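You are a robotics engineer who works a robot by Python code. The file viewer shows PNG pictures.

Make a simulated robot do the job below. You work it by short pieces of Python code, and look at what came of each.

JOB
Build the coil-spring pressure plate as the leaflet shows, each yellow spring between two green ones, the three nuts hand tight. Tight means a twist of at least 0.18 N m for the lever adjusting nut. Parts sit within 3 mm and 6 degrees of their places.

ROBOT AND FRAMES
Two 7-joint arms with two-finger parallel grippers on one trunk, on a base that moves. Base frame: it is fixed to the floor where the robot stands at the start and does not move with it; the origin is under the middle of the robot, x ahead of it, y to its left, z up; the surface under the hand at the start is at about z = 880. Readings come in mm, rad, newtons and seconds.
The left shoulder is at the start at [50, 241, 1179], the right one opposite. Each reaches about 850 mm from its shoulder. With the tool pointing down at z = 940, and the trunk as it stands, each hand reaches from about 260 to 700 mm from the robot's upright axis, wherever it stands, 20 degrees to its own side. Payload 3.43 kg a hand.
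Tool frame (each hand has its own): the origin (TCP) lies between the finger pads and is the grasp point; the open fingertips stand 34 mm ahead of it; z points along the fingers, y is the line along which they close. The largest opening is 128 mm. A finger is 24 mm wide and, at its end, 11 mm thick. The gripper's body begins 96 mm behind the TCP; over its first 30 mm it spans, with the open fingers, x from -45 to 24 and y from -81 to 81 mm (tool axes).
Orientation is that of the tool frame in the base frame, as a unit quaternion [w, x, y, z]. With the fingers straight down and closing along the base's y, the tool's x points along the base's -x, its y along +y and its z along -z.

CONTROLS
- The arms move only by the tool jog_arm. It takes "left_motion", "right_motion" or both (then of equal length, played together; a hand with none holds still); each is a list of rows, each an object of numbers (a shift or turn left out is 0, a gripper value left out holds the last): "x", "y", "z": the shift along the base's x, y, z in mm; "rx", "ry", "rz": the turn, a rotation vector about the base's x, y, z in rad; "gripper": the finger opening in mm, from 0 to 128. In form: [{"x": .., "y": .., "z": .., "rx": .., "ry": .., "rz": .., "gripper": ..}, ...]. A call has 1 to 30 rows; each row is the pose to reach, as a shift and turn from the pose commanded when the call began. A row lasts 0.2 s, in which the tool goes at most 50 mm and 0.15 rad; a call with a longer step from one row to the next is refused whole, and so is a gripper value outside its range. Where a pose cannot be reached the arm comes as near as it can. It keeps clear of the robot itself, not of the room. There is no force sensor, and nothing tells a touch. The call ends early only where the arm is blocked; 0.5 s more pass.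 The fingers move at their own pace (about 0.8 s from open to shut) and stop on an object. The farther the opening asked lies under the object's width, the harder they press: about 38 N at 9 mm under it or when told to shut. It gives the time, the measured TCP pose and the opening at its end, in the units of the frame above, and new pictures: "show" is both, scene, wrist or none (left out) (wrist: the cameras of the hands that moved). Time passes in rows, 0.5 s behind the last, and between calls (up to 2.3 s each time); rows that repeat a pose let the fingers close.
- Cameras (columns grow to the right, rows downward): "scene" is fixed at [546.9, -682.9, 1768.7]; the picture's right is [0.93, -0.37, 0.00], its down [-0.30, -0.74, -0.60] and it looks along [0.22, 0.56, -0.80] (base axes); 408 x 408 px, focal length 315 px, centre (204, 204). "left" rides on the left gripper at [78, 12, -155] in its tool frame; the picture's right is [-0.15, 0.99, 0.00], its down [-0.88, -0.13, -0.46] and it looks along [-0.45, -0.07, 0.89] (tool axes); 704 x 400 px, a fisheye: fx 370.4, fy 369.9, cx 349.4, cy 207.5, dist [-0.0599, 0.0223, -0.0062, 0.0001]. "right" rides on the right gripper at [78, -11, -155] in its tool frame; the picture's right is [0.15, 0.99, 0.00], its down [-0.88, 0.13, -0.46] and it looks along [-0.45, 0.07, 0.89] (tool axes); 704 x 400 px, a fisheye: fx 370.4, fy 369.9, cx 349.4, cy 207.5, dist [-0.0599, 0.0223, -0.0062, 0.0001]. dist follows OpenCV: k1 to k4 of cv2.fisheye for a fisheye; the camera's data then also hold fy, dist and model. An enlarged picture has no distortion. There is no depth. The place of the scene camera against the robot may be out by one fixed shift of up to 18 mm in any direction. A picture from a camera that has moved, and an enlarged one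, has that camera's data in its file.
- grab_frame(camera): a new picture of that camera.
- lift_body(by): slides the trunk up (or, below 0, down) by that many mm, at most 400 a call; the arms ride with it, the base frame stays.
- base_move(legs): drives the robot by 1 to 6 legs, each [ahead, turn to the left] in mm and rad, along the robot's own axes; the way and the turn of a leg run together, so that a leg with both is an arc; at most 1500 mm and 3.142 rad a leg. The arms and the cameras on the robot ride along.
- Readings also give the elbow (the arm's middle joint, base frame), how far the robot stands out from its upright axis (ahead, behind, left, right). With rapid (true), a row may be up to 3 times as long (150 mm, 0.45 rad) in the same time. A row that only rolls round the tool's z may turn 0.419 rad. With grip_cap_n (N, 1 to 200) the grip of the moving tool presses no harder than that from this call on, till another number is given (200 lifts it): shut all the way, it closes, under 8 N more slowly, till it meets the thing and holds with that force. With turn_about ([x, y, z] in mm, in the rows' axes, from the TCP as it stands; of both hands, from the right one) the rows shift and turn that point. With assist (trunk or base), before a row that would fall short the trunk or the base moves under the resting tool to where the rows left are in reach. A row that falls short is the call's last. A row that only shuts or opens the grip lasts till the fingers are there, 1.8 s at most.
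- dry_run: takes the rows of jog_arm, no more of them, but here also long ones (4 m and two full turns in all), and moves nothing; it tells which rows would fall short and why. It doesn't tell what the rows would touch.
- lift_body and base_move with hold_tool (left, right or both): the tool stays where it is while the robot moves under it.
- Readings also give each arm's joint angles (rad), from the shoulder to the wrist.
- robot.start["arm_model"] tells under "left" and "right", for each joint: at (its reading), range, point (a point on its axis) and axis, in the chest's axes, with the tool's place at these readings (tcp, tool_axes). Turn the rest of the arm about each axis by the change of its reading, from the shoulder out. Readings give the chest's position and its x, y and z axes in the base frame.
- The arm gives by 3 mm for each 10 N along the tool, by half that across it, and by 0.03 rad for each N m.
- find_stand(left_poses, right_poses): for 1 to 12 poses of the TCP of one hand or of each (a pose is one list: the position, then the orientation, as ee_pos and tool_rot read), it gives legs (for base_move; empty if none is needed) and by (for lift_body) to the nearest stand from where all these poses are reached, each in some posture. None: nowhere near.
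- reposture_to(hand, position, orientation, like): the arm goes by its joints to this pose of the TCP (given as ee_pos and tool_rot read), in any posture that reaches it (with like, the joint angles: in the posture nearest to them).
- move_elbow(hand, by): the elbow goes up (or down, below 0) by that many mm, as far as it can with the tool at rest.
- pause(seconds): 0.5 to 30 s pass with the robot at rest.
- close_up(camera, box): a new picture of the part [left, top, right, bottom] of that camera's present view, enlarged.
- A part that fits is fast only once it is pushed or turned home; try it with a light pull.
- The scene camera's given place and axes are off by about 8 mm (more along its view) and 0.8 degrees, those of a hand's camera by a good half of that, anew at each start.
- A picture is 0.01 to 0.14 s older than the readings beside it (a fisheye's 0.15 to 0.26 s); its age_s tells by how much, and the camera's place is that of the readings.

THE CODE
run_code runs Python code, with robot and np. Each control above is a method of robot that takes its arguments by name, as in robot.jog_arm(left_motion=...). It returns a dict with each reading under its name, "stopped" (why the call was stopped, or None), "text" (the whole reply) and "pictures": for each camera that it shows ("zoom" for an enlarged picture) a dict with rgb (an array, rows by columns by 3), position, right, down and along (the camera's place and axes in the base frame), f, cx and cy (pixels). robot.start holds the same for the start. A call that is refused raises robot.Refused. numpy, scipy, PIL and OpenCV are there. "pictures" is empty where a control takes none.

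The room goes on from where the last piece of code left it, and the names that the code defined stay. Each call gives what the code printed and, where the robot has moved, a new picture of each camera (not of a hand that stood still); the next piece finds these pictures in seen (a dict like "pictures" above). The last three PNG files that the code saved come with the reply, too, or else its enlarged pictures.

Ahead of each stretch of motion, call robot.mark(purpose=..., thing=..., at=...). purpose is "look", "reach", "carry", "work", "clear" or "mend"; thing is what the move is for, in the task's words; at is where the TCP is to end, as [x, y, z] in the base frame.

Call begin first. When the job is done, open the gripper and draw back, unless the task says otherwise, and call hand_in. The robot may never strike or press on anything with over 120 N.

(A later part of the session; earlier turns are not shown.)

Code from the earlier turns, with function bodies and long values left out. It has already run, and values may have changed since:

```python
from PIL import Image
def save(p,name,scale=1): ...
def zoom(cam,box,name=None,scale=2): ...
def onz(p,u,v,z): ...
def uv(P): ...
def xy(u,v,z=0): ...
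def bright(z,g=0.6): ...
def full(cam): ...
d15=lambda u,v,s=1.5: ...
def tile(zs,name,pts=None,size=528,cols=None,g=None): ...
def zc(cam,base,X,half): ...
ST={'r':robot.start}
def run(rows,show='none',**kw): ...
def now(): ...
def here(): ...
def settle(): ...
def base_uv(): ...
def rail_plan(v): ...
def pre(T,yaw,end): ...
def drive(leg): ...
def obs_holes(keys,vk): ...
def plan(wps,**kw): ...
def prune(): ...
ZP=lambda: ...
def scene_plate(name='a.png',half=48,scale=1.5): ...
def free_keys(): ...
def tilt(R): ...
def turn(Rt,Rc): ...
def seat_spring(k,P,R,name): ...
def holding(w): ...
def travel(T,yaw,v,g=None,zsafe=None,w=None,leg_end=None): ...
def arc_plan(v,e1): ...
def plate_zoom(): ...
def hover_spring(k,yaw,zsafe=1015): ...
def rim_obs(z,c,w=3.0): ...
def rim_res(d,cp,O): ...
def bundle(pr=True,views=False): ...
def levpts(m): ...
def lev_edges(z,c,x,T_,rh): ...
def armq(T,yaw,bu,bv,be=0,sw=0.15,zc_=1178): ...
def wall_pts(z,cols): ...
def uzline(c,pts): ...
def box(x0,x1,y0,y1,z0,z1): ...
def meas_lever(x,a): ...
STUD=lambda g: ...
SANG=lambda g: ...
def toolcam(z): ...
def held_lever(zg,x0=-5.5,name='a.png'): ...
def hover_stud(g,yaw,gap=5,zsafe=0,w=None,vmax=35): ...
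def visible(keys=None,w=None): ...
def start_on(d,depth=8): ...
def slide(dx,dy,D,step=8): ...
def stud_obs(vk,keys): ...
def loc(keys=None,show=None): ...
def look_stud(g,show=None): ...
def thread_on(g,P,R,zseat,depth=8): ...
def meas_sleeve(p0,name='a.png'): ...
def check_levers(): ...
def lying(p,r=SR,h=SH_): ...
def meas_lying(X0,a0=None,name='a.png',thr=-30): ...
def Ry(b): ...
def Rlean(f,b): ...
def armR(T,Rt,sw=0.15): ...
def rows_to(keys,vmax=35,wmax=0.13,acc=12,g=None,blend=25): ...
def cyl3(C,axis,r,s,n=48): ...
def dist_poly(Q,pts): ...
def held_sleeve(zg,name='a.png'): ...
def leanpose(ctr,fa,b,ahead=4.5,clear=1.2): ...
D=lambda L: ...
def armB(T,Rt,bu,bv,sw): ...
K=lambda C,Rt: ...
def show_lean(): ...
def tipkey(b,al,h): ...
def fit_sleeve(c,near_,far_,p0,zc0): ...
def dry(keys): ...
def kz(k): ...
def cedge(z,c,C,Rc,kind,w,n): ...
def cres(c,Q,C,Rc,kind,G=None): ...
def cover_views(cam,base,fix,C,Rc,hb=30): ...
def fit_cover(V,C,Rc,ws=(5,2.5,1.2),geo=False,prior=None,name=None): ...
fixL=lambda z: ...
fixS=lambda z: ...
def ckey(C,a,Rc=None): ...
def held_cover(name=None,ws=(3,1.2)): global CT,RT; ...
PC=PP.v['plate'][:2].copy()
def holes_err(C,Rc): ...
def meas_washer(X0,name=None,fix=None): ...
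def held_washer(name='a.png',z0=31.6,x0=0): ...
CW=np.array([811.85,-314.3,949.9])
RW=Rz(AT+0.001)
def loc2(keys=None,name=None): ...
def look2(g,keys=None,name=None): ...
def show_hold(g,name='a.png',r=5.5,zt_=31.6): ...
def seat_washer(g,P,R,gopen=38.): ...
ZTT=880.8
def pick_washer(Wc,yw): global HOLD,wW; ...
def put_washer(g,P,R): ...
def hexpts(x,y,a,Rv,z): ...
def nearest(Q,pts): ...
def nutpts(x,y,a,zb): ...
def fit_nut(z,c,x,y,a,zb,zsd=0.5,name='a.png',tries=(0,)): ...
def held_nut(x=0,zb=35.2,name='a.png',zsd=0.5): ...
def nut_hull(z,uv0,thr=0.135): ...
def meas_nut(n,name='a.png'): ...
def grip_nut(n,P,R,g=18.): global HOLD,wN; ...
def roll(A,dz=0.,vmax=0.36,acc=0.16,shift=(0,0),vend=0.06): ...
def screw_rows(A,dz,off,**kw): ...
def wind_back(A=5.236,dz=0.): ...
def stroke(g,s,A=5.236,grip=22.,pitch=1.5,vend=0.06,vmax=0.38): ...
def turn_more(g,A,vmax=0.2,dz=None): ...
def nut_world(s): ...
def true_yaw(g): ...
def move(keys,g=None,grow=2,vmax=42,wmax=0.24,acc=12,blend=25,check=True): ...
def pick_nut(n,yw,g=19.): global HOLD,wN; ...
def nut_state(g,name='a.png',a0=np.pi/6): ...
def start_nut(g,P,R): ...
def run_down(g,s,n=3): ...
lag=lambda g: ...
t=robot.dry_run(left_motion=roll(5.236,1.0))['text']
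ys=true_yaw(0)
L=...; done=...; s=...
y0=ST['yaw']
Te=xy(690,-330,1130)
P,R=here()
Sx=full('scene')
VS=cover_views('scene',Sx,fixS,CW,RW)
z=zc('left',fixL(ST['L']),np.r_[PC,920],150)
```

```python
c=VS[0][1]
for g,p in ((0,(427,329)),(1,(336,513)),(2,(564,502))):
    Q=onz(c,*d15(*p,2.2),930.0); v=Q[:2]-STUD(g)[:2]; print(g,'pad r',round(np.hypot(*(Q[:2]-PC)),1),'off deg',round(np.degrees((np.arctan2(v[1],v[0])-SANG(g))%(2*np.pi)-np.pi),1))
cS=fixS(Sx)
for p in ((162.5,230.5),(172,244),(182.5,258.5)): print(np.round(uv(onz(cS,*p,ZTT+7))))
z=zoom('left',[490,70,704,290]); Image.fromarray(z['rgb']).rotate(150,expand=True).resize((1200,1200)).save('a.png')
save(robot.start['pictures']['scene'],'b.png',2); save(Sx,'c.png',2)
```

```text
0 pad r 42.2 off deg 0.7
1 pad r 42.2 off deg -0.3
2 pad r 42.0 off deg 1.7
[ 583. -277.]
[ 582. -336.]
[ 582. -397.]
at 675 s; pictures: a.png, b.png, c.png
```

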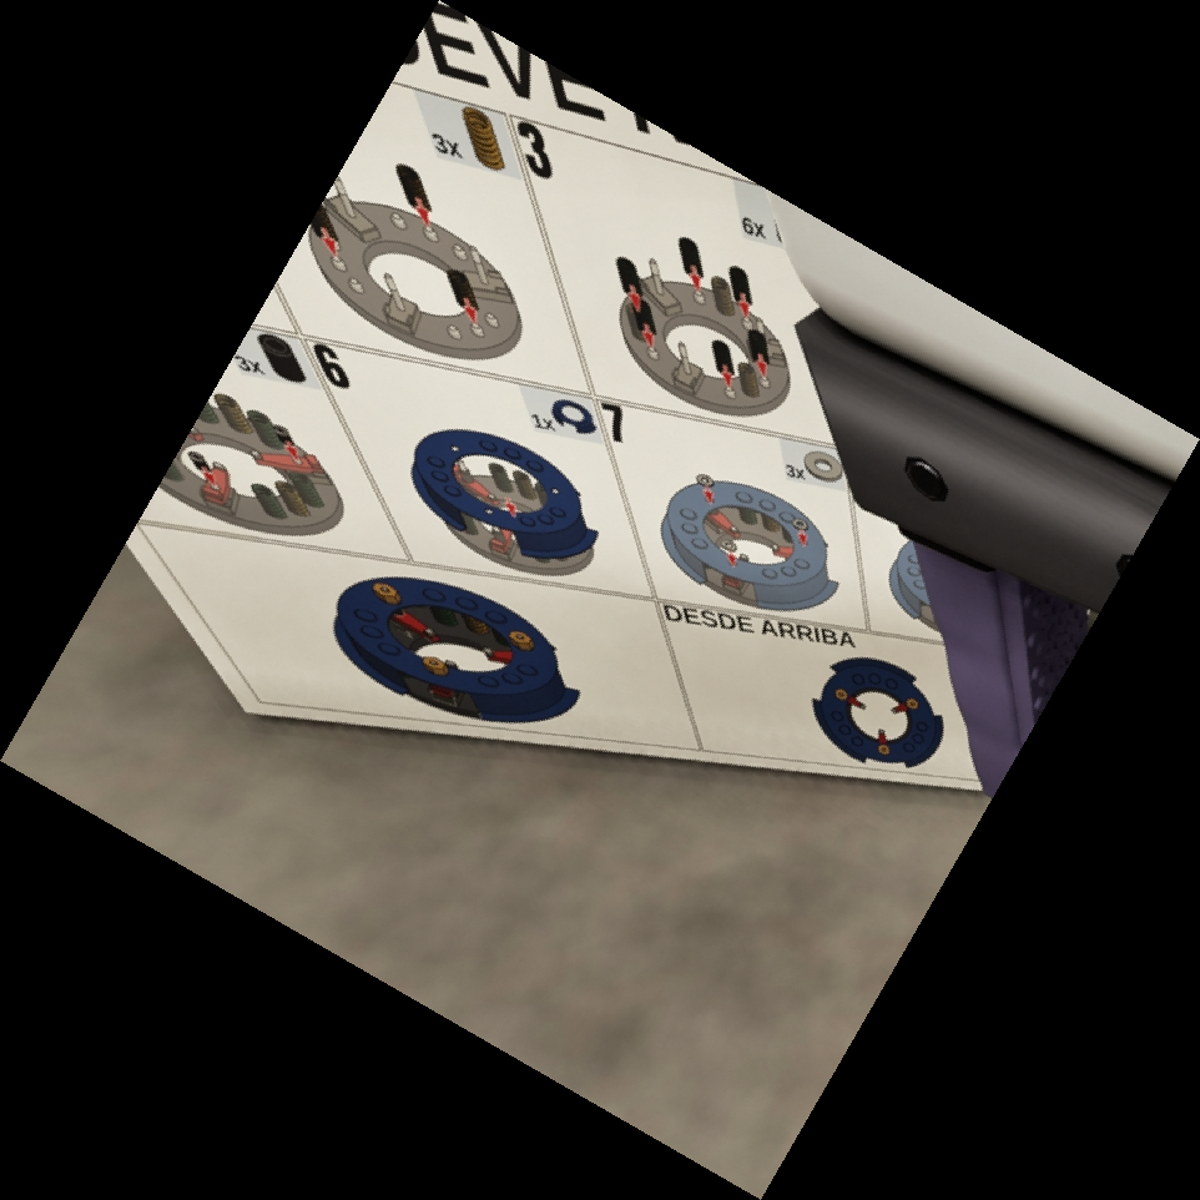

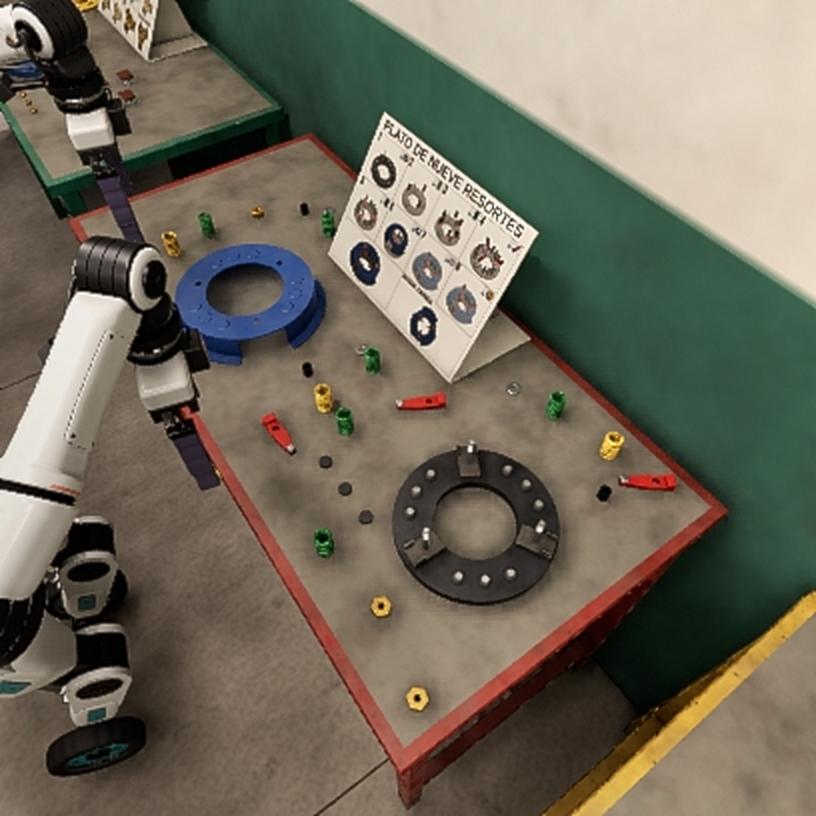

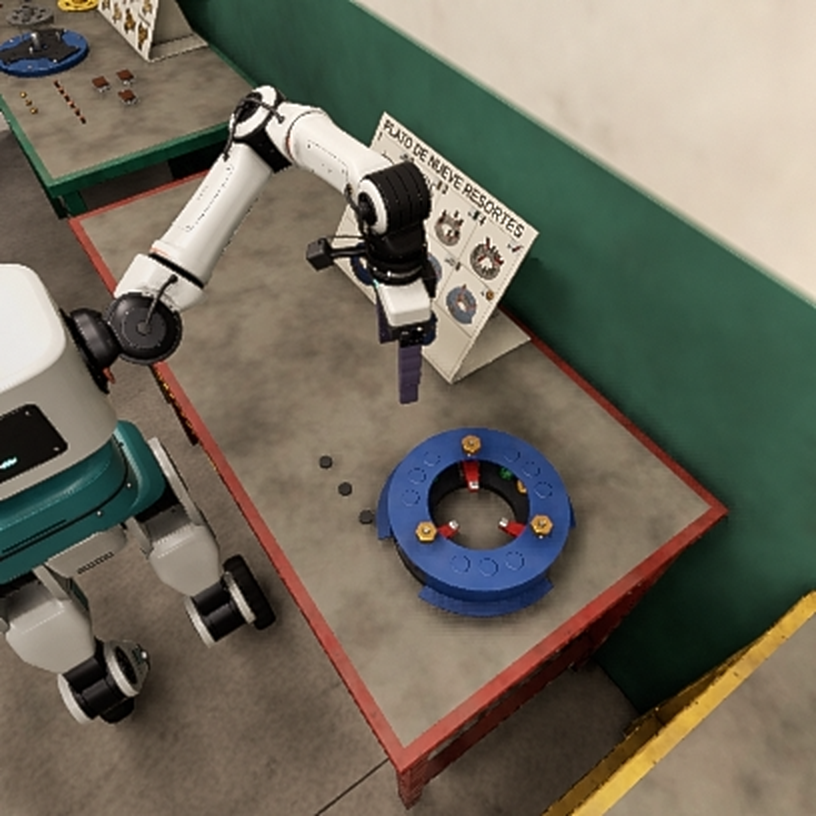

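Request:
hand_in()

```text
Handed in.
```

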